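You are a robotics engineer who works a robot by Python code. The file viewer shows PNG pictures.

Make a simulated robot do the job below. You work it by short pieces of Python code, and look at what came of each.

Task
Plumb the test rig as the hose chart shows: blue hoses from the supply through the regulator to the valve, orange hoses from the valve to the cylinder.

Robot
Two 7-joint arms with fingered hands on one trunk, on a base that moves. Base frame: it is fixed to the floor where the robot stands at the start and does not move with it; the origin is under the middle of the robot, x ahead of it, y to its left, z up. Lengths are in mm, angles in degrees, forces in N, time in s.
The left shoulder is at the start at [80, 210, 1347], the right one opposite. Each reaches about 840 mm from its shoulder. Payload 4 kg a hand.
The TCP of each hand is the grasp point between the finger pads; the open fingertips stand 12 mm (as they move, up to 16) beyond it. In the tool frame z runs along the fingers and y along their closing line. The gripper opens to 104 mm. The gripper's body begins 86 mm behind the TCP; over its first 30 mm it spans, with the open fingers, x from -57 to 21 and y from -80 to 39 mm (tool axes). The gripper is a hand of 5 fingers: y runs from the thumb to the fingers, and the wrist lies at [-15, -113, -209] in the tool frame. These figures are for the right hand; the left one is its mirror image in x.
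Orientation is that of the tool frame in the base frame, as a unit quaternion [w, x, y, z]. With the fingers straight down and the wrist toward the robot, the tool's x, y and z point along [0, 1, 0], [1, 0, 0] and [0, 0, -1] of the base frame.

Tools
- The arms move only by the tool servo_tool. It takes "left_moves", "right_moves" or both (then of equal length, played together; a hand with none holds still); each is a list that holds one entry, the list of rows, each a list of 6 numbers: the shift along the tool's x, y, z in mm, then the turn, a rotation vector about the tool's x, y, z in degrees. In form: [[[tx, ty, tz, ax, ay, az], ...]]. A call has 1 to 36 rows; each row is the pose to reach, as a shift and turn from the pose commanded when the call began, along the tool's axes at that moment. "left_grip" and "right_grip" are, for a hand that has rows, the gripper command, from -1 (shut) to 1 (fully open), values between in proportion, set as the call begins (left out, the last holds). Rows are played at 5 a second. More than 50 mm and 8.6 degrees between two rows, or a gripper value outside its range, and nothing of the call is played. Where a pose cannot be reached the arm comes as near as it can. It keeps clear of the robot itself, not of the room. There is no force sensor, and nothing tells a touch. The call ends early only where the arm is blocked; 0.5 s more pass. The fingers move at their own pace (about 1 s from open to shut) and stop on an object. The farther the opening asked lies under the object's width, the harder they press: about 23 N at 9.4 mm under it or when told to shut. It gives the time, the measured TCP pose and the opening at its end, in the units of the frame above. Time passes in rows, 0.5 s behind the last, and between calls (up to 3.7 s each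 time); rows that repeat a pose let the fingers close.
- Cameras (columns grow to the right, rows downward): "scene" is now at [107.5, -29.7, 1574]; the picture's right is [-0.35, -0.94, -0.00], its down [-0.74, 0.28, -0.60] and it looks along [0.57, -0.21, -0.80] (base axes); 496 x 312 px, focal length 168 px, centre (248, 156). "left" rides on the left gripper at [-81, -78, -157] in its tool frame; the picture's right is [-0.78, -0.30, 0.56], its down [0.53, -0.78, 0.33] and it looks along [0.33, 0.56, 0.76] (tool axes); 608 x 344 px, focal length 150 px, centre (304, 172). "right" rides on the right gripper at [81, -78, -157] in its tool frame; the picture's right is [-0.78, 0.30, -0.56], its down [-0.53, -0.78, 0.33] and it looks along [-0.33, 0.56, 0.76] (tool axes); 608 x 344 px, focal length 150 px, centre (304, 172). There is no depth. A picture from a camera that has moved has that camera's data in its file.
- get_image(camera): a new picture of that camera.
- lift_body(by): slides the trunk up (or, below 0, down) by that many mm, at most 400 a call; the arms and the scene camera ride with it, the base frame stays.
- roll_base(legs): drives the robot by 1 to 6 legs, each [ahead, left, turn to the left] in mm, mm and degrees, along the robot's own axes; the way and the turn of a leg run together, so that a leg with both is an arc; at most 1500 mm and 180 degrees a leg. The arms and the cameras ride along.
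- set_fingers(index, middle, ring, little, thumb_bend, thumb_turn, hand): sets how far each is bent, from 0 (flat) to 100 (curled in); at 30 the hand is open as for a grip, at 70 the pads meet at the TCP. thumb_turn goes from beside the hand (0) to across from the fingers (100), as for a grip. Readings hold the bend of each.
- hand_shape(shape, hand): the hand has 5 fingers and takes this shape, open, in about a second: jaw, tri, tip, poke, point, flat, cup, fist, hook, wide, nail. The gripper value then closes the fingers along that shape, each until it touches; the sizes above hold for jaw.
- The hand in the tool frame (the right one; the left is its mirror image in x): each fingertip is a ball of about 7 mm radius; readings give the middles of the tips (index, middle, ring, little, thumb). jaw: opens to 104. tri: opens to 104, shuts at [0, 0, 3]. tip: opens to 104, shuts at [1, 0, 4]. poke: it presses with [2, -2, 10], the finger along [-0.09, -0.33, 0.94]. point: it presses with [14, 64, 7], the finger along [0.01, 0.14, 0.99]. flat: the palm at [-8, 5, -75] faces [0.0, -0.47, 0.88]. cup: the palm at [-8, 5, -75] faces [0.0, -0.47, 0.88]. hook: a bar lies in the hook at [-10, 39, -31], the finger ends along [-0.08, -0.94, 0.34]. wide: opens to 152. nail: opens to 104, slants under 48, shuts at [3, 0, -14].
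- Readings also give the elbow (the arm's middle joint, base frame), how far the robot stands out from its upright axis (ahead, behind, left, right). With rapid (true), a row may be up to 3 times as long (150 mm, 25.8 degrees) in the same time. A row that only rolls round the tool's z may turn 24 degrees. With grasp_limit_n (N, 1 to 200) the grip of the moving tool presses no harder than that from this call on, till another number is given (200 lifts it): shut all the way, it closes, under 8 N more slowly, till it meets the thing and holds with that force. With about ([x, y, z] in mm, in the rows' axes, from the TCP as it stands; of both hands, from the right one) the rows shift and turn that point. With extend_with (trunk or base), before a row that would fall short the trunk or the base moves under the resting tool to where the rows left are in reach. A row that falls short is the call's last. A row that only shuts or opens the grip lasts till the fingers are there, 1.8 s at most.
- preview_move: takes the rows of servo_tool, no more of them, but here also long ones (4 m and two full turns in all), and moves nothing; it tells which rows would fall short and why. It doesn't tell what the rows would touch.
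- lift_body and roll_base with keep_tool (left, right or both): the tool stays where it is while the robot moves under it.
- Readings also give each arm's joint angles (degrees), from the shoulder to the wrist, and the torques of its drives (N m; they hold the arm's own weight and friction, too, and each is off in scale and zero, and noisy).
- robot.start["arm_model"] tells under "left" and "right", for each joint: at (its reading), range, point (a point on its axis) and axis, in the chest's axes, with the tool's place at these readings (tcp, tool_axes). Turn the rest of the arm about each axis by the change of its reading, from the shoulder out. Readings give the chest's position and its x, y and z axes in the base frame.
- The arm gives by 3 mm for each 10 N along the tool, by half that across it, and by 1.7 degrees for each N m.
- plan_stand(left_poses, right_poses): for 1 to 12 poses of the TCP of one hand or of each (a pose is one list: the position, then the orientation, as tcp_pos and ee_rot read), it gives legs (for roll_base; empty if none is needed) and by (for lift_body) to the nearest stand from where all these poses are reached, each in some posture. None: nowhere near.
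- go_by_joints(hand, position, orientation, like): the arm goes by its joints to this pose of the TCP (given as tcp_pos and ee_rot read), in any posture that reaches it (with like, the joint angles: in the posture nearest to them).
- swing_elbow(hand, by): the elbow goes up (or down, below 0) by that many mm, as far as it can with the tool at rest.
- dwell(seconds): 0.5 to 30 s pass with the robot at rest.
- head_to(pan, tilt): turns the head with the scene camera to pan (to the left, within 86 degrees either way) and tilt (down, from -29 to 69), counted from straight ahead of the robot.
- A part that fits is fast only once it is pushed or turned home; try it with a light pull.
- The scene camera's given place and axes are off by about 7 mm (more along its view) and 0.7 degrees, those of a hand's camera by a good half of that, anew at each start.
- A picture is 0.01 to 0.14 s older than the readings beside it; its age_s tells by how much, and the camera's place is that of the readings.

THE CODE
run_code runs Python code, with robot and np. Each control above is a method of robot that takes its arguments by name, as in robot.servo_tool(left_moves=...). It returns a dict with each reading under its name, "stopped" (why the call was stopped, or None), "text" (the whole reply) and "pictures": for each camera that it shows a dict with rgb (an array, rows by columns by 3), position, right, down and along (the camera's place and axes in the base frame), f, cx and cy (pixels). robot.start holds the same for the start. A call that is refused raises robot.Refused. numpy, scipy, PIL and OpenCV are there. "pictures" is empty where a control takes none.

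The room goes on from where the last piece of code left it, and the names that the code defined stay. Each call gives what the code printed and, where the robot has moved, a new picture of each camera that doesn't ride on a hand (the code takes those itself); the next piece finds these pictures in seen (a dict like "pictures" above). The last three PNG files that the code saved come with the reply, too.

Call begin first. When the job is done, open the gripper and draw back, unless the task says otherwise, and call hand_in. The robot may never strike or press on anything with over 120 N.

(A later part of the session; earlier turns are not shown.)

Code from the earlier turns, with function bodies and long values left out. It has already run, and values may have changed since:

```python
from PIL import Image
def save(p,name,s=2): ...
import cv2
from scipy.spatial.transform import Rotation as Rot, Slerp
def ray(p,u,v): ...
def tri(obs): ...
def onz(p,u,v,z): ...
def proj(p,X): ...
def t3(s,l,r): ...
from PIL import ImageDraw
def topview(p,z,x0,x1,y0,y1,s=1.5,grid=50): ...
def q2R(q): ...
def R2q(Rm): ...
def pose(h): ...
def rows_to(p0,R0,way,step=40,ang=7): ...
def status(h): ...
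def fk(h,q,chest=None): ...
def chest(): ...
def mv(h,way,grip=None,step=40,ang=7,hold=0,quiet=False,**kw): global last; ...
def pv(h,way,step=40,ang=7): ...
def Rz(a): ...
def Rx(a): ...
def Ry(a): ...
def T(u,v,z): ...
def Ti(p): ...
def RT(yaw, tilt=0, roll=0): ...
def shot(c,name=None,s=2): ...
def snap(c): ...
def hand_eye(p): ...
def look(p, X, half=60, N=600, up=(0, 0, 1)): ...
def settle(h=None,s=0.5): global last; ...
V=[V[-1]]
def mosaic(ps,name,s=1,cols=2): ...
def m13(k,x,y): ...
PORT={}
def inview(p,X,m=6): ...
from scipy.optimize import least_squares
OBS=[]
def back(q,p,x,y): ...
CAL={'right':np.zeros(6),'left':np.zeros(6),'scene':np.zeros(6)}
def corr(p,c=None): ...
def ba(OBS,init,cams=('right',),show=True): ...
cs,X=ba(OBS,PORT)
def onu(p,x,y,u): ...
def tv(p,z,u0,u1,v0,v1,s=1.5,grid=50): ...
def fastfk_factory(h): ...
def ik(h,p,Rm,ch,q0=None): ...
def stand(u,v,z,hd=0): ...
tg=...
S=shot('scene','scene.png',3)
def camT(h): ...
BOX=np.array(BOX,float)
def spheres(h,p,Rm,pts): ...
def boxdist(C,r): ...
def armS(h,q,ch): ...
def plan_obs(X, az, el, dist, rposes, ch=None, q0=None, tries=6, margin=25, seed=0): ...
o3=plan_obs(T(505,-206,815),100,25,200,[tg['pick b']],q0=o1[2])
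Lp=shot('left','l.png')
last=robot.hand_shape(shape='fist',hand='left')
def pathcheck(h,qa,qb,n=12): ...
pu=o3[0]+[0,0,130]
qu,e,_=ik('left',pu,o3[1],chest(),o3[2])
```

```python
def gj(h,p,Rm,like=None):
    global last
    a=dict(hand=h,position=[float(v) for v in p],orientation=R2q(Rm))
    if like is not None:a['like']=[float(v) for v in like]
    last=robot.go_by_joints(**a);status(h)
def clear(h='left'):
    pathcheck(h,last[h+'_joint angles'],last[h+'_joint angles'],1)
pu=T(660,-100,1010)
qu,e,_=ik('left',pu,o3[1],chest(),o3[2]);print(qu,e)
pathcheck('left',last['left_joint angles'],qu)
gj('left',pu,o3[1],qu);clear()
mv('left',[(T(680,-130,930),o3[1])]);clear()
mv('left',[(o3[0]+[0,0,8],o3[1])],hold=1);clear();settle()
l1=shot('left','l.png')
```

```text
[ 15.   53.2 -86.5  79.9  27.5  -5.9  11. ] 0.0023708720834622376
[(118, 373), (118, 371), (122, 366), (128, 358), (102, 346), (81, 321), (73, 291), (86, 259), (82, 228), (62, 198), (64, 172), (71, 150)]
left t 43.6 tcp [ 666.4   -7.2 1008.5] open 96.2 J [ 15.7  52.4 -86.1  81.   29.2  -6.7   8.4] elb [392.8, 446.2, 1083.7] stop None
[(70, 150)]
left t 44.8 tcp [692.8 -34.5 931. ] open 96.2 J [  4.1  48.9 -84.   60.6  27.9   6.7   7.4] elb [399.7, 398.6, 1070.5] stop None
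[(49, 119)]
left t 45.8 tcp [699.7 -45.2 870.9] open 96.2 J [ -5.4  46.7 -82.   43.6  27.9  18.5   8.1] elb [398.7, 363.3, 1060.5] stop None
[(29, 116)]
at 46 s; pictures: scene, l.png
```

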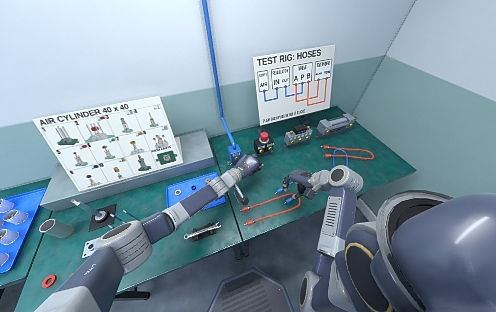

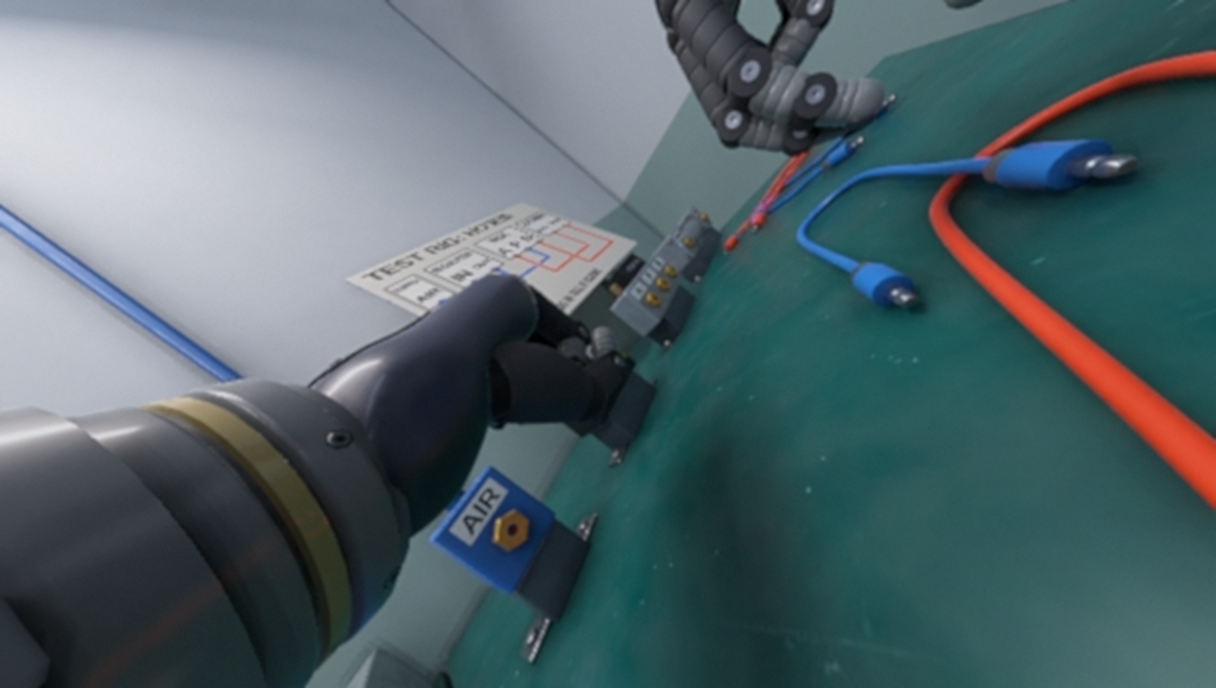

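```python
CAL['right']=cs['right']*0  # keep nominal for now
def ticks(im,step=50):
    d=ImageDraw.Draw(im)
    for x in range(step,im.width,step): d.line([(x,0),(x,5)],fill='yellow');d.text((x-8,6),str(x),fill='yellow')
    for y in range(step,im.height,step): d.line([(0,y),(5,y)],fill='yellow');d.text((7,y-5),str(y),fill='yellow')
    return im
def circ(c,a,r,n=24):
    a=a/np.linalg.norm(a);e=np.cross(a,[0.01,0.02,1]);e/=np.linalg.norm(e);f=np.cross(a,e);t=np.linspace(0,2*np.pi,n+1)
    return c+r*(np.cos(t)[:,None]*e+np.sin(t)[:,None]*f)
def hull(d,q,pts,col):
    uv=proj(q,pts).astype(np.float32);h=cv2.convexHull(uv)[:,0];d.line([tuple(x) for x in np.vstack([h,h[:1]])],fill=col,width=1)
PG=dict(sl=22.,sr=7.7,nl=14.,nr=2.6,fl=11.)
def draw_plug(im,q,c,a,col='yellow'):
    d=ImageDraw.Draw(im);h=PG['sl']/2
    hull(d,q,np.vstack([circ(c+h*a,a,PG['sr']),circ(c-h*a,a,PG['sr'])]),col)
    hull(d,q,np.vstack([circ(c+h*a,a,PG['nr']),circ(c+(h+PG['nl']-1.5)*a,a,PG['nr']),circ(c+(h+PG['nl'])*a,a,1.3)]),col)
    hull(d,q,np.vstack([circ(c-h*a,a,6.3),circ(c-(h+PG['fl'])*a,a,5)]),col)
def draw_pt(im,q,X,r=0,col='red'):
    d=ImageDraw.Draw(im);u,v=proj(q,X)
    if r: rr=r*q['f']/((X-q['position'])@q['along']);d.ellipse([u-rr,v-rr,u+rr,v+rr],outline=col)
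    else: d.line([(u-3,v),(u+3,v)],fill=col);d.line([(u,v-3),(u,v+3)],fill=col)
def tips(h='right'):
    p,Rm=pose(h);return np.array(last[h+'_fingertips'])@Rm.T+p
def gam(rgb,g=0.8): return (255*(rgb/255.)**g).astype(np.uint8)
def views(ps,X,half=40,N=640,name='a.png',plug=None,pts=(),tip=False,cols=None):
    global Q,QP
    Q=[];QP=list(ps);ims=[]
    for p in ps:
        pc=corr(p);a=X-pc['position'];a/=np.linalg.norm(a)
        q=look(pc,X,half,N,up=(0,0,1) if a[2]>-0.75 else T(1,0,0));Q.append(q);im=Image.fromarray(gam(q['rgb']))
        if plug is not None:draw_plug(im,q,*plug)
        for x in pts:draw_pt(im,q,x)
        if tip:
            for t in tips()[[0,1,4]]:draw_pt(im,q,t,7,'cyan')
        ims.append(ticks(im))
    mosaic(ims,name,1,cols or len(ims))
def tq(*uv): return tri([(q,*w) for q,w in zip(Q,uv) if w is not None])
r1=shot('right')
views([l1,r1],T(503,-200,815),40)
views([l1,r1],T(515,-200,850),70,name='b.png',tip=True)
views([l1,r1],T(503,-200,815),40)
```

```text
at 46 s; pictures: b.png, a.png
```

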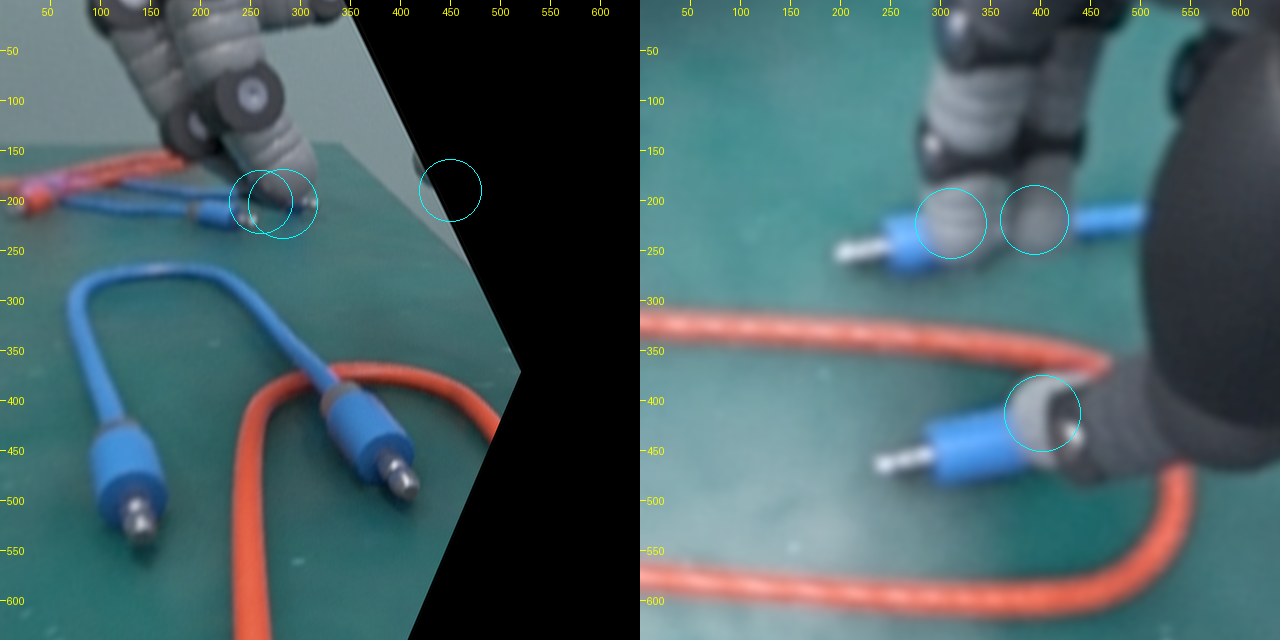

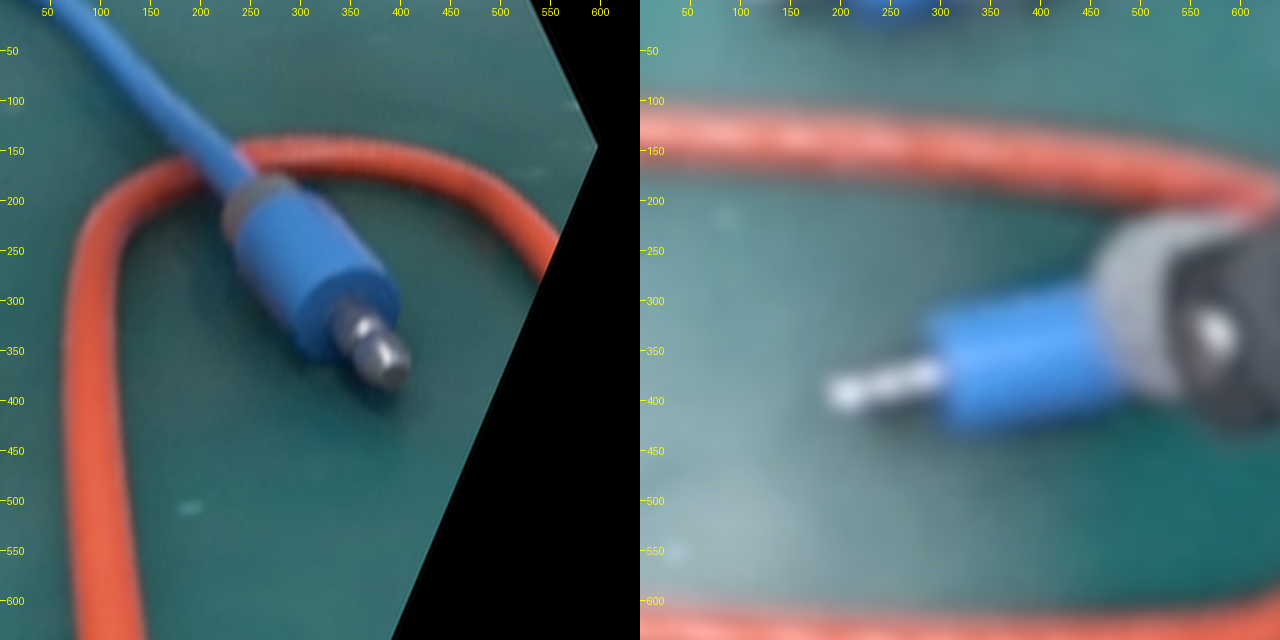

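```python
W=[Lp,l1,r1]
def safe(h,way,minc=15):
    ch=chest();oh='right' if h=='left' else 'left';RC,Rr=armS(oh,last[oh+'_joint angles'],ch)[2]
    p0,Ra=pose(h);rows=rows_to(p0,Ra,way);q=np.array(last[h+'_joint angles']);w=[999,999,0]
    for r_ in rows:
        p=p0+Ra@np.array(r_[:3]);Rm=Ra@Rot.from_rotvec(np.radians(r_[3:])).as_matrix()
        q,e,_=ik(h,p,Rm,ch,q);_,_,(C,r)=armS(h,q,ch)
        w=[min(w[0],boxdist(C,r).min()),min(w[1],(np.linalg.norm(C[:,None]-RC[None],axis=2)-r[:,None]-Rr[None]).min()),max(w[2],e)]
    print('safe?',np.array(w),'rows',len(rows),'q',q)
    return w[0]>minc and w[1]>minc and w[2]<1
def Rw(ax,a): return Rot.from_rotvec(T(*ax)/np.linalg.norm(ax)*np.radians(a)).as_matrix()
Ro=o3[1]
LP=[(T(680,-110,930),Ro),(T(690,-60,960),Rw((0,0,1),30)@Ro),(T(700,0,960),Rw((0,0,1),55)@Rw((1,0,0),15)@Ro),(T(640,-40,940),Rw((0,0,1),70)@Rw((1,0,0),35)@Ro),(T(700,-60,1010),Rw((0,1,0),-25)@Rw((0,0,1),35)@Ro)]
for P_ in LP:
    if safe('left',[P_]):
        mv('left',[P_],hold=1);settle();W.append(shot('left'))
mosaic(W[3:],'a.png',1.2)
```

```text
safe? [ 32.3 122.6   0. ] rows 2 q [  8.3  49.5 -87.7  62.6  27.3   8.    9.3]
left t 48.1 tcp [687.6 -10.5 927.4] open 96.2 J [  9.4  48.4 -87.3  63.6  25.7   7.6   9.1] elb [393.2, 417.5, 1066.4] stop None
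safe? [ 49.9 110.2   0. ] rows 5 q [-20.3  18.6 -25.8  79.9 -33.9 -20.4  27.4]
left t 50.2 tcp [691.1  34.3 962.6] open 96.2 J [-30.1  17.2 -12.9  80.9 -29.6 -19.2  18.9] elb [246.3, 310.7, 975.7] stop None
safe? [67.2 91.7  0. ] rows 5 q [-39.1  25.   -8.8  80.  -46.  -55.6  30.7]
left t 52.4 tcp [696.   99.6 962.4] open 96.2 J [-39.5  24.8  -7.8  80.7 -46.  -55.6  30. ] elb [270.8, 282.1, 988.4] stop None
safe? [71.6 30.7  0. ] rows 4 q [-52.5  42.1  -5.6  60.6 -44.6 -85.4  35.7]
left t 54.2 tcp [638.9  46.  939.2] open 96.2 J [-52.6  41.9  -6.2  61.2 -44.3 -86.   36.1] elb [314.0, 206.9, 1031.4] stop None
safe? [70.9 29.5  0. ] rows 10 q [ -20.9   18.5  -30.3   72.7 -115.6  -26.3   95.7]
left t 57.2 tcp [ 699.8   40.1 1010.3] open 96.2 J [ -24.    17.   -25.5   74.1 -117.4  -25.1   95.5] elb [254.5, 321.1, 975.1] stop None
at 58 s; pictures: scene, a.png
```

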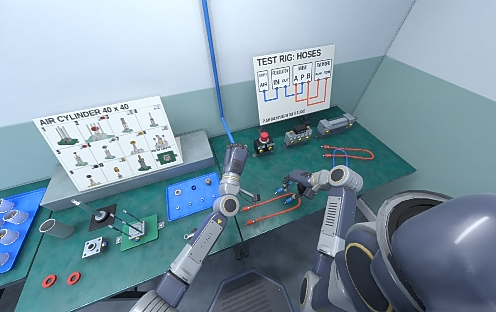

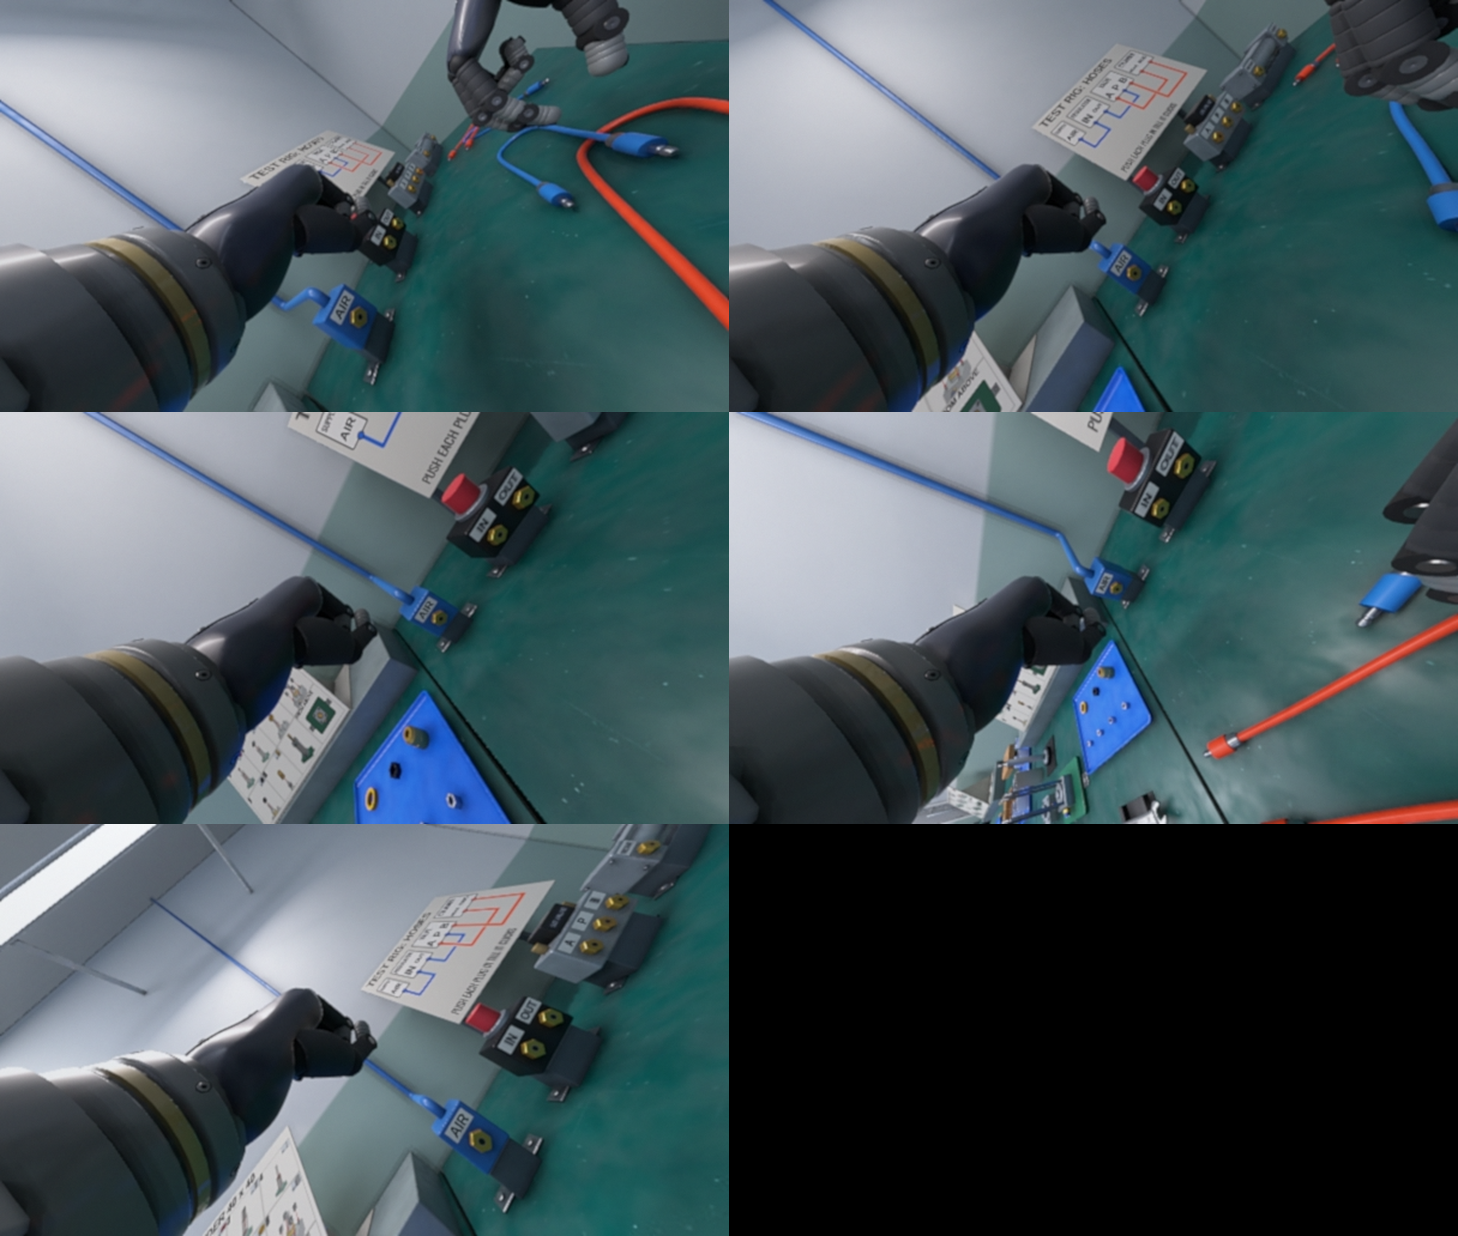

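```python
LPARK=(T(680,130,1040),Rw((0,0,1),20)@Ro)
if safe('left',[LPARK]): mv('left',[LPARK])
RP=[(T(560,-230,900),RT(102,10)),(T(640,-250,910),RT(80,5)),(T(660,-150,915),RT(55,10)),(T(670,-190,910),RT(20,30)),(T(620,-280,920),RT(60,30,-20))]
for P_ in RP:
    if safe('right',[P_]):
        mv('right',[P_],hold=1);settle();W.append(shot('right'))
mosaic(W[8:],'a.png',1.2)
```

```text
safe? [ 81.7 143.6   0. ] rows 5 q [ -21.7    9.8   21.5  105.4 -126.5   53.6  114.4]
left t 60.2 tcp [ 656.1  223.1 1040.7] open 96.2 J [ 60.9  52.6 -99.4 105.9  26.3 -11.7  10.7] elb [253.7, 565.7, 1085.7] stop None
safe? [ 57.5 302.5   0. ] rows 2 q [ 13.7  12.2  27.2 101.6  29.3 -95.3 -43.5]
right t 61.2 tcp [ 585.9 -147.3  901. ] open 26.9 J [ 13.1  11.5  27.6 102.5  29.5 -95.1 -43.6] elb [275.8, -76.2, 969.3] stop None
safe? [ 70.8 262.    0. ] rows 4 q [  6.1  19.5  24.1  96.1   9.4 -80.9 -19.4]
right t 63.2 tcp [ 670.5 -158.   909.4] open 26.9 J [  6.2  19.   23.4  96.7   9.2 -81.  -18.7] elb [313.4, -71.0, 975.5] stop None
safe? [ 70.  143.6   0. ] rows 4 q [-12.4  15.2  16.8 100.7 -14.2 -78.3  30.3]
right t 65.0 tcp [674.6 -56.5 918.9] open 26.9 J [-12.7  15.   16.4 101.8 -14.9 -79.2  31.2] elb [286.8, -54.7, 972.6] stop None
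safe? [ 62.3 152.4   0. ] rows 6 q [-16.2   9.   19.7 100.4 -26.8 -68.9  75.5]
right t 67.2 tcp [688.1 -94.5 908. ] open 26.9 J [-16.5   8.1  19.2 101.  -26.9 -68.8  76.3] elb [252.0, -63.5, 965.8] stop None
safe? [ 71.2 211.7   0. ] rows 7 q [  2.6   0.7  40.2 100.5  45.2 -54.2 -19.9]
right t 69.7 tcp [ 653.5 -192.5  920.3] open 26.9 J [  3.2   0.3  39.5 101.   45.4 -54.2 -19.6] elb [219.1, -70.6, 966.3] stop None
at 70 s; pictures: scene, a.png
```

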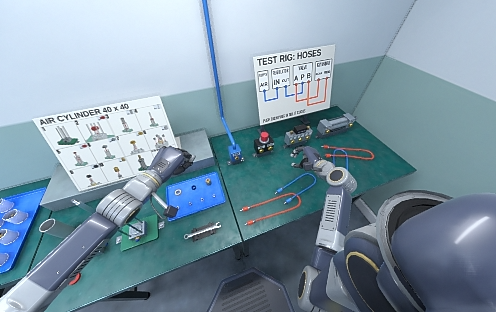

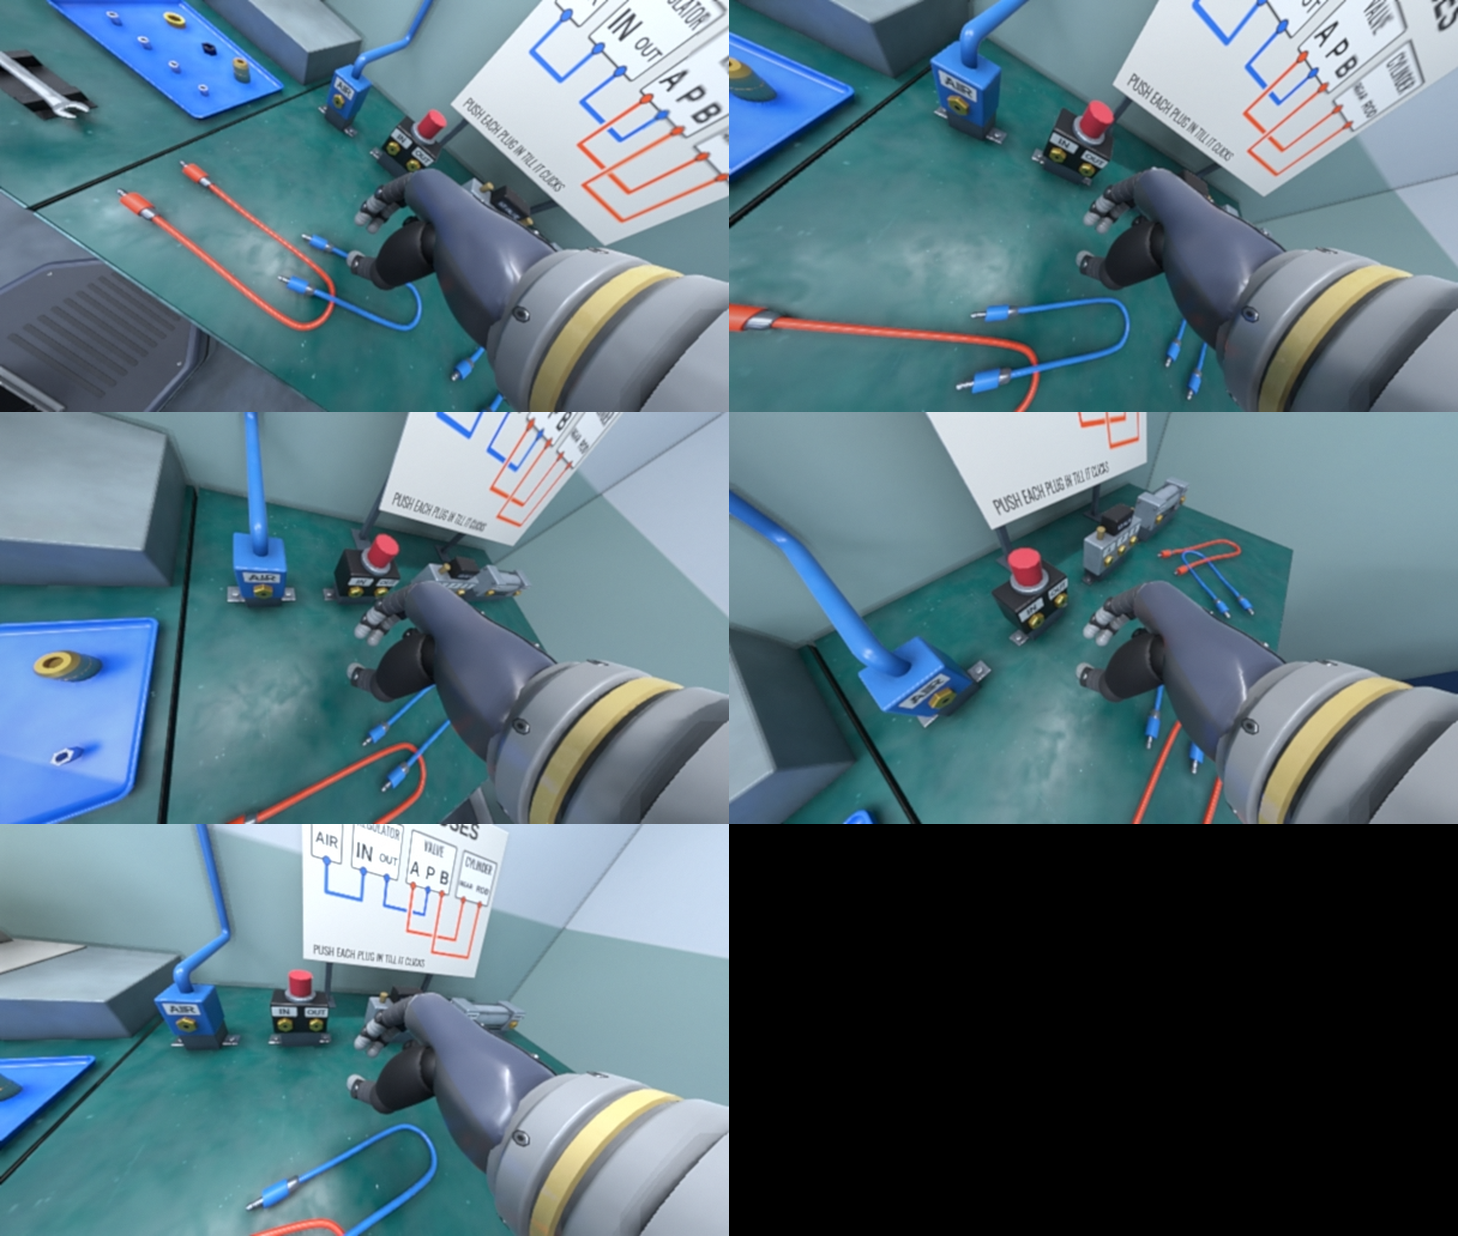

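```python
def patch(p,X,e1,e2,half,s):
    g=(np.arange(int(2*half*s))+.5)/s-half
    G=X+g[None,:,None]*e1+g[:,None,None]*e2
    pc=corr(p)
    if ((G-pc['position'])@pc['along']).min()<20:return None
    uv=proj(pc,G).astype(np.float32)
    if uv.min()<1 or uv[...,0].max()>607 or uv[...,1].max()>343:return None
    gray=p['rgb'].astype(np.float32).mean(2)
    return cv2.remap(gray,uv[...,0]-.5,uv[...,1]-.5,cv2.INTER_CUBIC)
def resol(p,X,e1,e2):
    pc=corr(p);a=proj(pc,X);J=np.array([proj(pc,X+e1)-a,proj(pc,X+e2)-a]);return 1/np.linalg.svd(J)[1][-1]
def match(views_,X,e1,e2,half,srch,s,blur,maxres,thr=0.8,hp=None):
    c=[(resol(p,X,e1,e2),i) for i,p in enumerate(views_) if patch(p,X,e1,e2,half+srch,0.3) is not None]
    c=sorted(x for x in c if x[0]<maxres)
    if len(c)<2:return []
    def pre(a,extra):
        a=cv2.GaussianBlur(a,(0,0),extra*s)
        if hp:a=a-cv2.GaussianBlur(a,(0,0),hp*s)
        return a
    best=[]
    for r0,i0 in c[:2]:
        ref=pre(patch(views_[i0],X,e1,e2,half+srch,s),blur);k=int(srch*s);ref=ref[k:-k,k:-k]
        out=[(views_[i0],proj(corr(views_[i0]),X))]
        for r_,i in c:
            if i==i0:continue
            m=cv2.matchTemplate(pre(patch(views_[i],X,e1,e2,half+srch,s),blur*0.7),ref,cv2.TM_CCOEFF_NORMED)
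            y,x=np.unravel_index(m.argmax(),m.shape)
            if m.max()<thr or min(x,y)<1 or x>m.shape[1]-2 or y>m.shape[0]-2:continue
            cx=m[y,x-1]-2*m[y,x]+m[y,x+1];cy=m[y-1,x]-2*m[y,x]+m[y+1,x];cxy=(m[y+1,x+1]-m[y+1,x-1]-m[y-1,x+1]+m[y-1,x-1])/4
            Hh=np.array([[cx,cxy],[cxy,cy]]);ev=np.linalg.eigvalsh(-Hh)
            if ev[0]<0.12*ev[1]:continue
            dx,dy=-np.linalg.solve(Hh,[(m[y,x+1]-m[y,x-1])/2,(m[y+1,x]-m[y-1,x])/2])
            Y=X+e1*(x+dx-k)/s+e2*(y+dy-k)/s
            out.append((views_[i],proj(corr(views_[i]),Y)))
        if len(out)>len(best):best=out
    return best if len(best)>=2 else []
def gather(views_,tag):
    obs=[];init={}
    def add(X,o):
        if len(o)>=3:
            k=f'_{tag}{len(init)}';init[k]=X;obs.extend((k,p,uv) for p,uv in o)
    ev=T(0,-1,0);ez=np.array([0,0,-1.]);ec=-T(0.22,0,0.975)
    for v in np.arange(-250,-640,-50):
        for h in (25,80,120,160,210):
            X=T(859,v,950)-ec*h;add(X,match(views_,X,ev,ec,24,12,1,1.2,4.5,0.75))
    n1=len(init)
    for v in(-60,-189,-239,-367,-414,-460,-588,-749):
        X=T(772,v,890);add(X,match(views_,X,ev,ez,14,8,2,0.8,3,0.75))
        X=T(765,v,866);add(X,match(views_,X,ev,ez,7,8,2,0.6,2.5,0.7))
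    n2=len(init)
    for u in range(450,760,30):
        for v in range(-700,30,30):
            X=T(u,v,806);add(X,match(views_,X,ev,T(-1,0,0),14,8,1.5,0.8,2.8,0.8,hp=3))
    print(tag,n1,n2-n1,len(init)-n2,len(obs))
    return obs,init
o_w,i_w=gather(W,'w');o_v,i_v=gather(V[:7],'v')
print(sum(o[1]['cam']=='left' for o in o_w))
```

```text
Traceback (most recent call last):
  File "code24", line 57, in <module>
    o_w,i_w=gather(W,'w');o_v,i_v=gather(V[:7],'v')
            ~~~~~~^^^^^^^
  File "code24", line 46, in gather
    X=T(859,v,950)-ec*h;add(X,match(views_,X,ev,ec,24,12,1,1.2,4.5,0.75))
                              ~~~~~^^^^^^^^^^^^^^^^^^^^^^^^^^^^^^^^^^^^^
  File "code24", line 23, in match
    ref=pre(patch(views_[i0],X,e1,e2,half+srch,s),blur);k=int(srch*s);ref=ref[k:-k,k:-k]
  File "code24", line 18, in pre
    a=cv2.GaussianBlur(a,(0,0),extra*s)
cv2.error: OpenCV(4.12.0) /io/opencv/modules/imgproc/src/smooth.dispatch.cpp:618: error: (-215:Assertion failed) !_src.empty() in function 'GaussianBlur'
at 70 s; pictures: none, as the robot has not moved
```

```python
_patch=patch
def patch(p,X,e1,e2,half,s):
    if s==0.3: return _patch(p,X,e1,e2,half+4,0.3)
    return _patch(p,X,e1,e2,half,s)
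o_w,i_w=gather(W,'w');o_v,i_v=gather(V[:7],'v')
print(sum(o[1]['cam']=='left' for o in o_w))
def ba2(OBS,cams=('right','left'),it=4):
    # points eliminated by triangulation; per-view pose noise as nuisance
    vs=[]
    for o in OBS:
        if not any(o[1] is v for v in vs):vs.append(o[1])
    names=sorted({o[0] for o in OBS});pi=np.array([names.index(o[0]) for o in OBS]);vi=np.array([[o[1] is v for v in vs].index(True) for o in OBS])
    dl=np.array([[(o[2][0]-304)/149.6,(o[2][1]-172)/149.6,1] for o in OBS]);dl/=np.linalg.norm(dl,axis=1)[:,None]
    Ms=[]
    for v in vs:
        U,_,Vt=np.linalg.svd(np.array([v['right'],v['down'],v['along']]).T);Ms.append(U@Vt)
    Ms=np.array(Ms);Os=np.array([v['position'] for v in vs]);ci=np.array([cams.index(v['cam']) for v in vs]);nc=len(cams)
    w=np.ones(len(OBS));D=np.full(len(OBS),300.)
    def geo(x):
        c=x[:6*nc].reshape(-1,6)[ci]+x[6*nc:].reshape(-1,6)
        o=(Os+np.einsum('nij,nj->ni',Ms,c[:,:3]))[vi];M=(Ms@Rot.from_rotvec(np.radians(c[:,3:])).as_matrix())[vi];d=np.einsum('nij,nj->ni',M,dl)
        Pm=np.eye(3)-d[:,:,None]*d[:,None,:];ww=(w/D)**2
        A=np.zeros((len(names),3,3));b=np.zeros((len(names),3));np.add.at(A,pi,Pm*ww[:,None,None]);np.add.at(b,pi,np.einsum('nij,nj->ni',Pm,o)*ww[:,None])
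        X=np.linalg.solve(A+1e-14*np.eye(3),b[...,None])[...,0];e=X[pi]-o;Dd=np.linalg.norm(e,axis=1)
        return X,np.cross(d,e)/Dd[:,None]/0.0015,Dd
    def res(x):
        X,e,_=geo(x);c=x[:6*nc].reshape(-1,6);n=x[6*nc:].reshape(-1,6)
        return np.r_[(e*w[:,None]).ravel(),(c/[3,3,3,.35,.35,.35]).ravel(),(n/[.5,.5,.5,.12,.12,.12]).ravel()]
    x=np.zeros(6*(nc+len(vs)))
    for i in range(it):
        s=least_squares(res,x);x=s.x;X,e,D=geo(x);en=np.linalg.norm(e,axis=1);w=1/np.sqrt(1+(en/1.5)**2)
    sd=np.sqrt(np.diag(np.linalg.inv(s.jac.T@s.jac)))
    for i,c in enumerate(cams):print(c,[round(float(v),2) for v in x[6*i:6*i+6]],[round(float(v),2) for v in sd[6*i:6*i+6]])
    print('median',np.median(en),'n',len(en));print(np.round(x[6*nc:].reshape(-1,6)*[1,1,1,10,10,10],1),np.bincount(vi),[v['cam'][0] for v in vs])
    return {c:x[6*i:6*i+6] for i,c in enumerate(cams)},dict(zip(names,X))
cs,X=ba2(o_w+o_v+OBS)
for tag,ii in(('w',i_w),('v',i_v)):
    print(tag,'table z',np.sort([X[k][2] for k in ii if ii[k][2]==806]))
    print([Ti(X[k]) for k in ii if ii[k][2]==866])
```

```text
w 18 6 31 265
v 3 1 15 59
104
right [-0.35, -0.04, 4.67, -0.09, -0.04, -0.26] [0.47, 0.54, 0.82, 0.09, 0.09, 0.09]
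left [3.05, 5.15, -2.01, -0.14, 0.24, 0.04] [0.8, 0.62, 0.6, 0.12, 0.11, 0.1]
median 0.2709963112848643 n 343
[[ 0.1  0.1  0.4  0.   0.1  0.1]
 [ 0.3 -0.3  0.  -0.   0.6  0.6]
 [-0.3  0.4 -0.3 -0.6 -0.3 -0. ]
 [-0.1  0.3  0.1 -0.5  0.1 -0.5]
 [ 0.1  0.1  0.1 -0.5 -0.2 -0.4]
 [-0.2 -0.2 -0.4 -0.1 -0.5  0.6]
 [-0.3 -0.2 -0.   1.  -0.6 -0.1]
 [-0.   0.1  0.3  0.2 -0.4  0.4]
 [ 0.1 -0.4 -0.   0.6  0.  -0.5]
 [-0.1 -0.  -0.  -0.2 -0.3 -0.1]
 [ 0.   0.2 -0.1 -0.2  0.5  0.6]
 [ 0.4 -0.2  0.   0.   0.7 -0.3]
 [-0.2 -0.4  0.1  0.6 -0.6  0.3]
 [-0.1  0.4  0.2 -1.1  0.   0. ]
 [ 0.1 -0.2 -0.3  0.6  0.5  0.2]
 [ 0.1  0.1 -0.3  0.1 -0.1 -0.1]
 [-0.   0.4 -0.2 -0.7 -0.  -0.8]
 [-0.1 -0.   0.2 -0.   0.1 -0.1]
 [ 0.2 -0.1  0.1  0.4  0.6 -0.2]] [21 37 18 30 19 25 29 28 23  6 11 18 14 15 10 10 11 10  8] ['r', 'r', 'l', 'r', 'r', 'r', 'r', 'l', 'l', 'l', 'l', 'l', 'r', 'r', 'r', 'r', 'r', 'r', 'r']
w table z []
[]
v table z []
[]
at 70 s; pictures: none, as the robot has not moved
```

```python
CAL.update(cs)
for tag,ii in(('w',i_w),('v',i_v)):
    print(tag,'table z',np.sort([X[k][2] for k in ii if abs(ii[k][2]-806)<.1]))
    print([Ti(X[k]) for k in ii if abs(ii[k][2]-866)<.1])
    print('labels',[Ti(X[k]) for k in ii if abs(ii[k][2]-890)<.1])
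for k in PORT: print(k,Ti(X[k]))
views([l1,r1,W[3],W[8],W[9],W[12]],T(503,-203,811),32,500,cols=3)
```

```text
w table z [800.3 800.4 800.4 800.5 800.6 800.7 800.7 800.7 800.7 800.8 800.8 800.9
 800.9 801.  801.  801.  801.1 801.1 801.2 801.3 801.3 802.9 803.2 806.
 810.2 810.5 810.7 810.7 810.9 811.2 811.8]
[array([762.4, -57. , 860.4]), array([ 763.4, -185.3,  859.2]), array([ 763.1, -238. ,  858.9])]
labels [array([770.1, -56.6, 884. ]), array([ 770.1, -184.9,  883.7]), array([ 769.6, -237.4,  883.3])]
v table z [799.6 800.1 800.1 800.2 800.3 800.5 800.5 800.6 805.4 805.6 807.3 808.3
 808.4 811.5 812.7]
[]
labels [array([ 773.4, -190.6,  885.3])]
AIR [765.2 -61.2 861.3]
IN [ 765.6 -190.7  861.3]
OUT [ 765.8 -240.9  860.9]
A [ 766.5 -369.7  860.4]
P [ 767.  -415.8  860.1]
B [ 766.1 -462.2  860.7]
REAR [ 766.  -591.3  861.2]
ROD [ 767.  -750.8  861.5]
at 70 s; pictures: a.png
```

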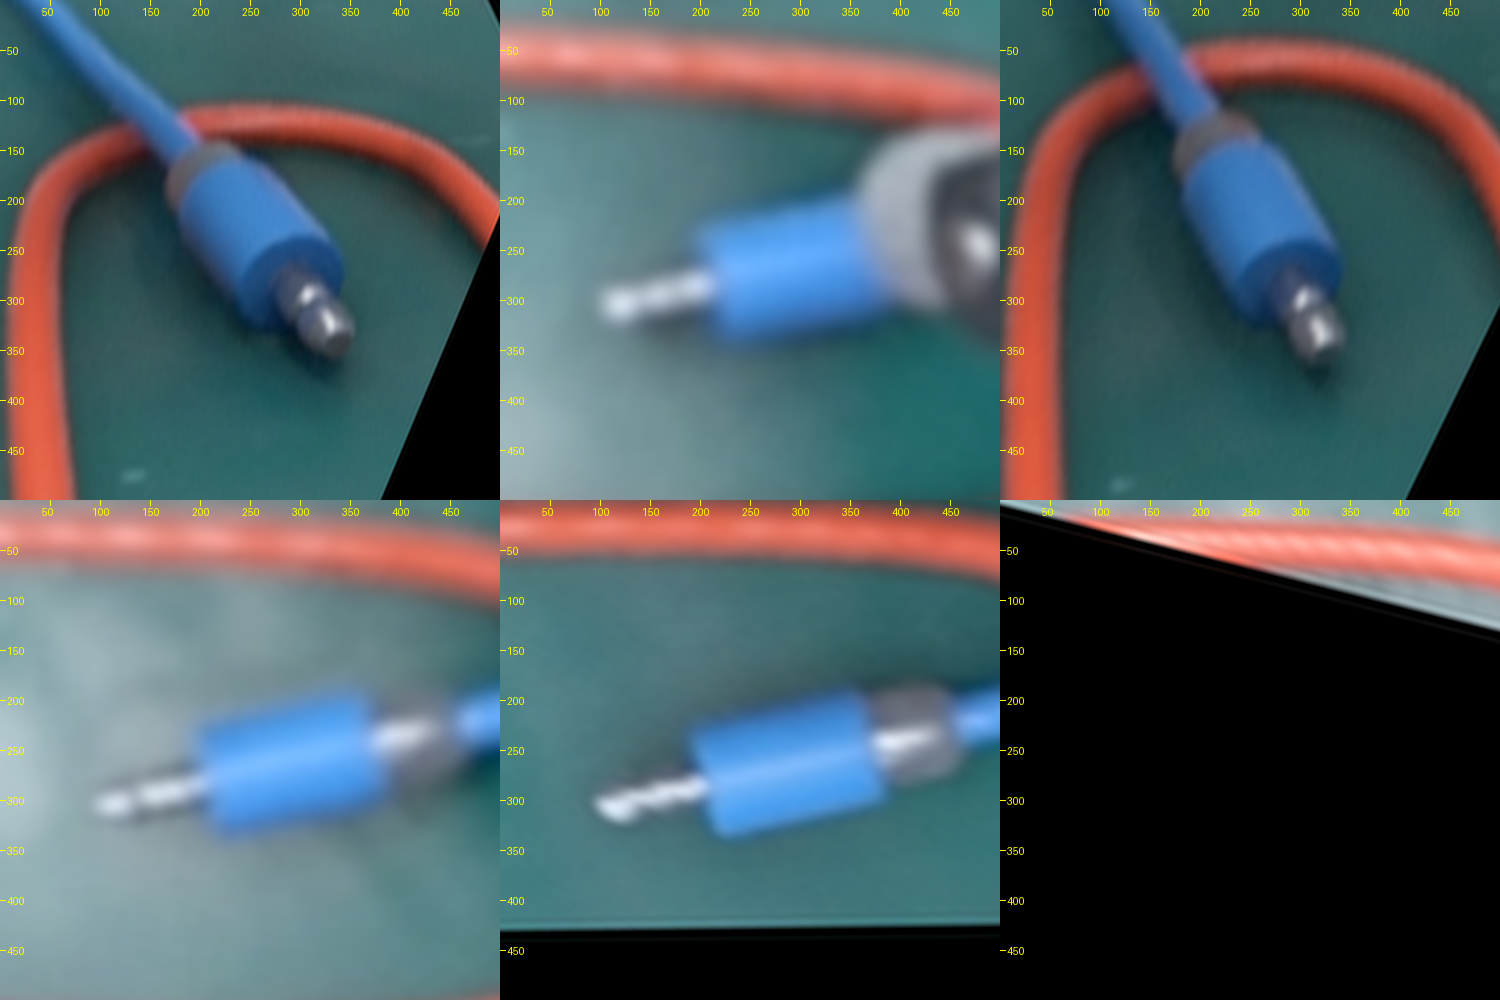

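```python
tipp,e=tq((338,342),(97,309),(320,352),(95,308),(94,311));print(Ti(tipp),e)
fr,e=tq((291,283),(205,286),(289,282),(207,283),(205,286));print(Ti(fr),e)
re,e=tq((205,178),None,(222,158),(460,222),(457,225));print(Ti(re),e)
a=fr-re;a/=np.linalg.norm(a);print(Ti(a)*100,np.linalg.norm(tipp-fr),np.linalg.norm(fr-re))
def axis(yaw,pitch=0): return T(np.cos(np.radians(yaw))*np.cos(np.radians(pitch)),np.sin(np.radians(yaw))*np.cos(np.radians(pitch)),np.sin(np.radians(pitch)))
def ang(a): a=Ti(a);return round(float(np.degrees(np.arctan2(a[1],a[0]))),1),round(float(np.degrees(np.arcsin(a[2]/np.linalg.norm(a)))),1)
print(ang(a),ang(tipp-re))
PG.update(sr=7.2)
a=(tipp-re)/np.linalg.norm(tipp-re)
pb=(fr-11*a,a)
views([l1,r1,W[3],W[8],W[9]],T(503,-203,811),32,500,cols=3,plug=pb)
```

```text
[ 495.6 -183.4  808.6] [0.5, 0.6, 1.0, 0.2, 0.9]
[ 498.5 -197.4  809.3] [0.5, 0.0, 0.3, 0.4, 0.6]
[ 505.2 -230.1  808.8] [0.4, 1.4, 1.8, 0.5]
[-20.   98.    1.3] 14.369585465285837 33.389437575509604
(101.6, 0.8) (101.6, -0.4)
at 70 s; pictures: a.png
```

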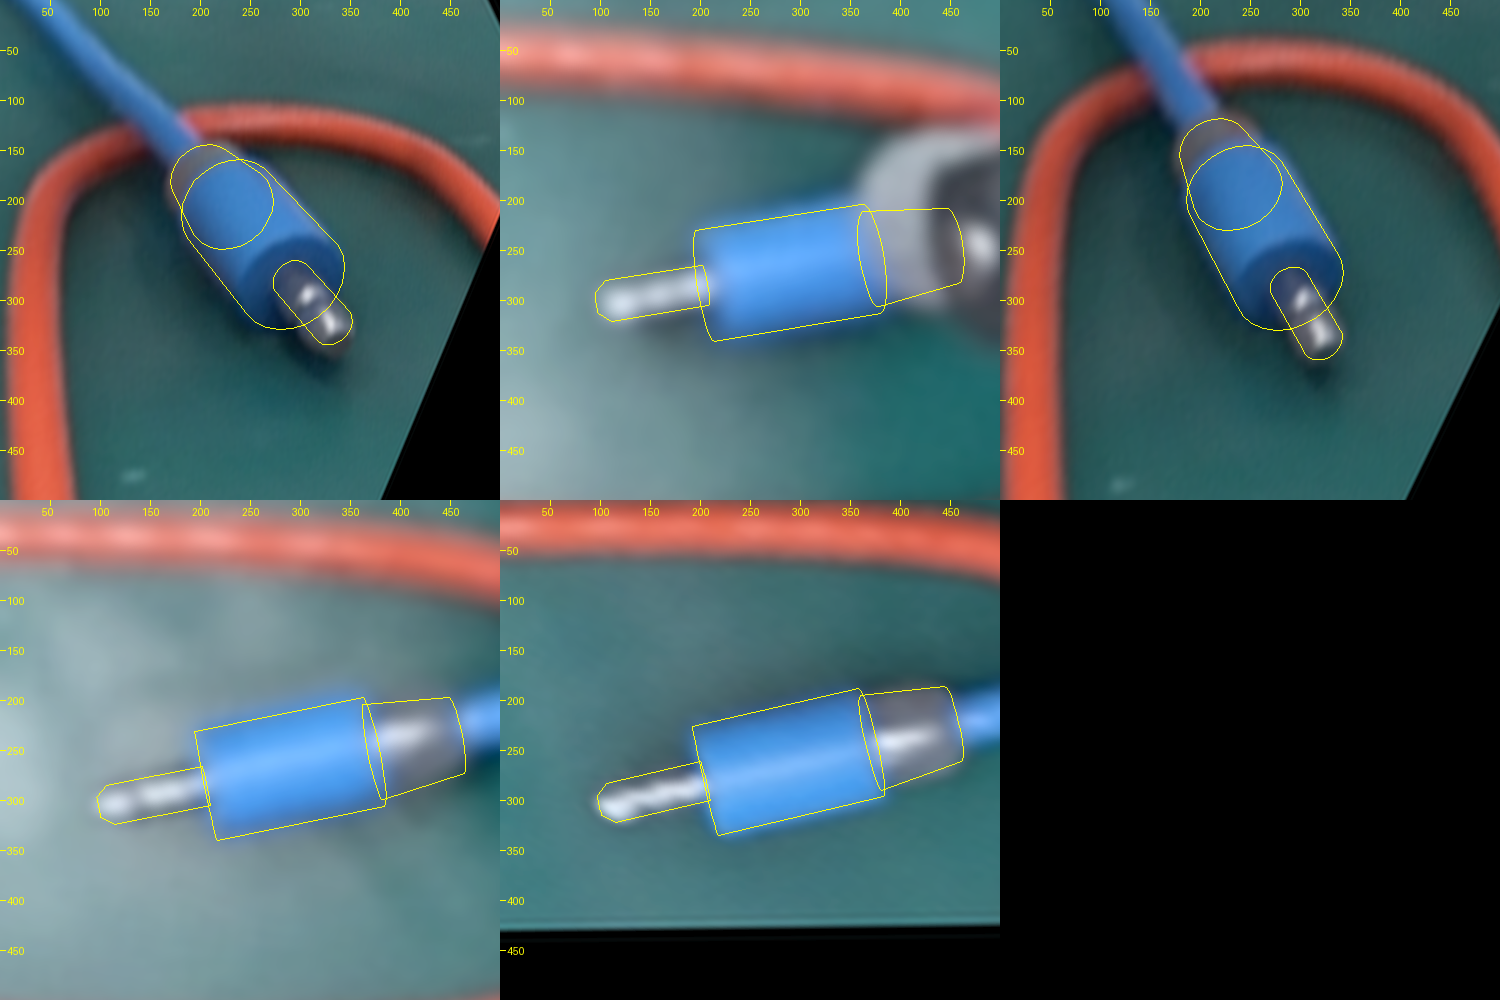

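```python
t,Rm=r1['tcp'];tp=np.array(last['right_fingertips'])@Rm.T+t
ims=[]
for p in (l1,W[3],r1):
    q=look(corr(p),t+[0,0,15],45,520);im=Image.fromarray(gam(q['rgb'],0.6))
    for x in tp[[0,1,4]]:draw_pt(im,q,x,7,'cyan')
    ims.append(im)
mosaic(ims,'a.png',1,3)
print(last['right_fingertips'])
```

```text
[[9.1, 20.3, 4.0], [-9.0, 20.4, 3.5], [-24.8, -6.9, -54.9], [-37.0, -7.1, -61.8], [0.4, -21.4, 3.3]]
at 70 s; pictures: a.png
```

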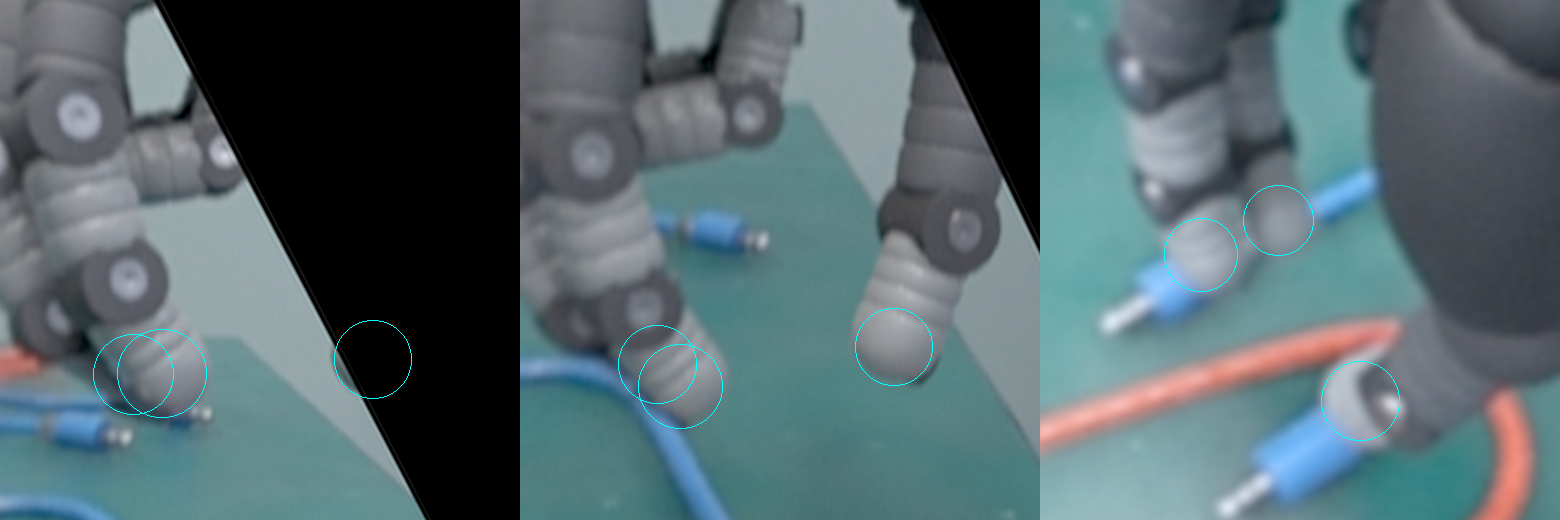

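```python
def err(h,p,Rm):
    a,b=pose(h);return Ti(a-p),np.degrees(Ti(Rot.from_matrix(b@Rm.T).as_rotvec()))
def goto(h,p,Rm,tol=0.7,n=3,**kw):
    for i in range(n):
        mv(h,[(p,Rm)],hold=1,quiet=True,**kw);kw.pop('grip',None);settle()
        e,r=err(h,p,Rm)
        if last['stopped'] or (np.linalg.norm(e)<tol and np.linalg.norm(r)<0.5):break
    print(h,'at',Ti(pose(h)[0]),'err',e,r,'it',i+1,'open',last[h+'_opening'])
TZ=800.8;TILT=8
def grasp_pose(plug,back=4.0,z=None):
    c,a=plug;yaw=ang(a)[0];p=c-axis(yaw)*back;p[2]=TZ+11.8 if z is None else z
    return p,RT(yaw,TILT)
gp,gR=grasp_pose(pb);print(Ti(gp))
mv('right',[(gp+[0,0,70],gR)],grip=-0.55)
LW=(T(680,-120,890),Ro)
if safe('left',[(T(670,-60,980),Ro),LW]): mv('left',[(T(670,-60,980),Ro),LW])
goto('right',gp+[0,0,20],gR)
l=shot('left');r=shot('right')
views([l,r],gp+[0,0,8],40,plug=pb,tip=True)
```

```text
[ 501.6 -212.1  812.6]
right t 72.1 tcp [ 525.  -142.2  882.5] open 22.8 J [  2.5  -3.2  38.2 112.2  35.1 -90.2 -43.9] elb [200.0, -69.5, 968.7] stop None
safe? [ 34.2 129.3   0. ] rows 8 q [  2.2  46.8 -85.3  52.9  27.3  14.    7.7]
left t 74.2 tcp [688.4 -25.7 890.1] open 96.2 J [  3.3  45.5 -84.4  54.9  25.5  12.6   7.3] elb [389.6, 395.0, 1058.8] stop None
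right at [ 502.1 -212.4  832.7] err [ 0.6 -0.2  0.1] [-0.  -0.3  0.3] it 3 open 22.8
at 78 s; pictures: scene, a.png
```

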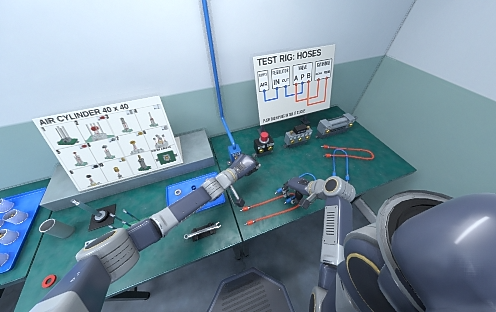

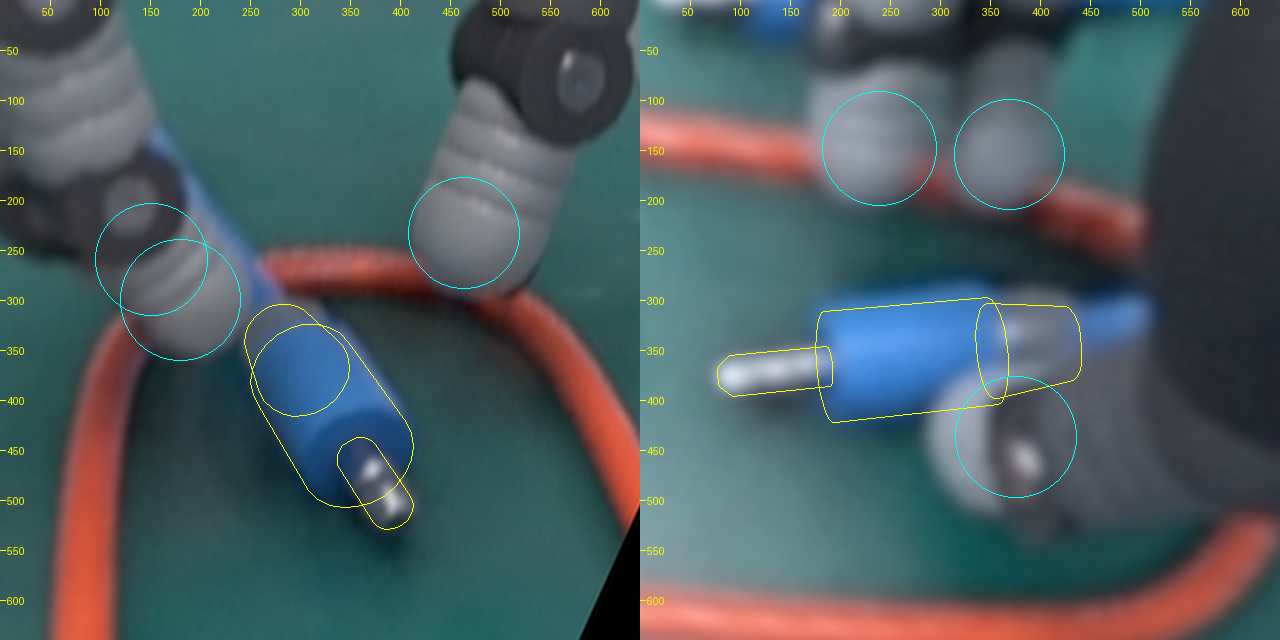

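```python
def rel(h,d,n=1,hold=1,grip=None,rot=None,about=None,**kw):
    # d: shift in bench axes
    global last
    p0,Ra=pose(h);t=Ra.T@T(*d);rv=np.zeros(3) if rot is None else Ra.T@T(*rot)
    rows=[[float(v) for v in np.r_[t*i/n,rv*i/n]] for i in range(1,n+1)];rows+=[rows[-1]]*hold
    a={h+'_moves':[rows]}
    if grip is not None:a[h+'_grip']=grip
    if about is not None:a['about']=[float(v) for v in Ra.T@(about-p0)]
    last=robot.servo_tool(**a,**kw)
    if last['stopped']:print('STOPPED',last['stopped'])
def st(h='right'):
    p,Rm=pose(h);print(h,'t',last['clock'],Ti(p),'x-axis',ang(Rm[:,0]),'open',last[h+'_opening'],'tips',np.array(last[h+'_fingertips'])[[0,1,4]].tolist(),'tq',last[h+'_joint torques'])
e,_=err('right',gp,gR);rel('right',-e,n=3);settle();st()
l=shot('left');r=shot('right')
views([l,r],gp,32,plug=pb,tip=True,name='b.png')
rel('right',(0,0,0),hold=3,grip=-1);settle();st()
l=shot('left');r=shot('right')
views([l,r],gp,32,plug=pb,tip=True)
```

```text
right t 79.9 [ 501.6 -209.8  812.9] x-axis (102.0, 7.8) open 23.0 tips [[8.5, 19.2, 3.8], [-8.9, 18.8, 4.1], [-0.6, -19.8, 2.9]] tq [0.19, 1.44, 0.36, 4.75, 0.35, 0.28, 0.0]
right t 82.1 [ 502.2 -209.3  813.9] x-axis (101.9, 7.8) open 9.3 tips [[9.0, 11.5, 3.3], [-9.3, 13.1, 3.1], [-0.1, -11.7, 3.2]] tq [0.2, 2.1, 0.34, 4.88, 0.39, 0.33, -0.05]
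at 82 s; pictures: scene, b.png, a.png
```

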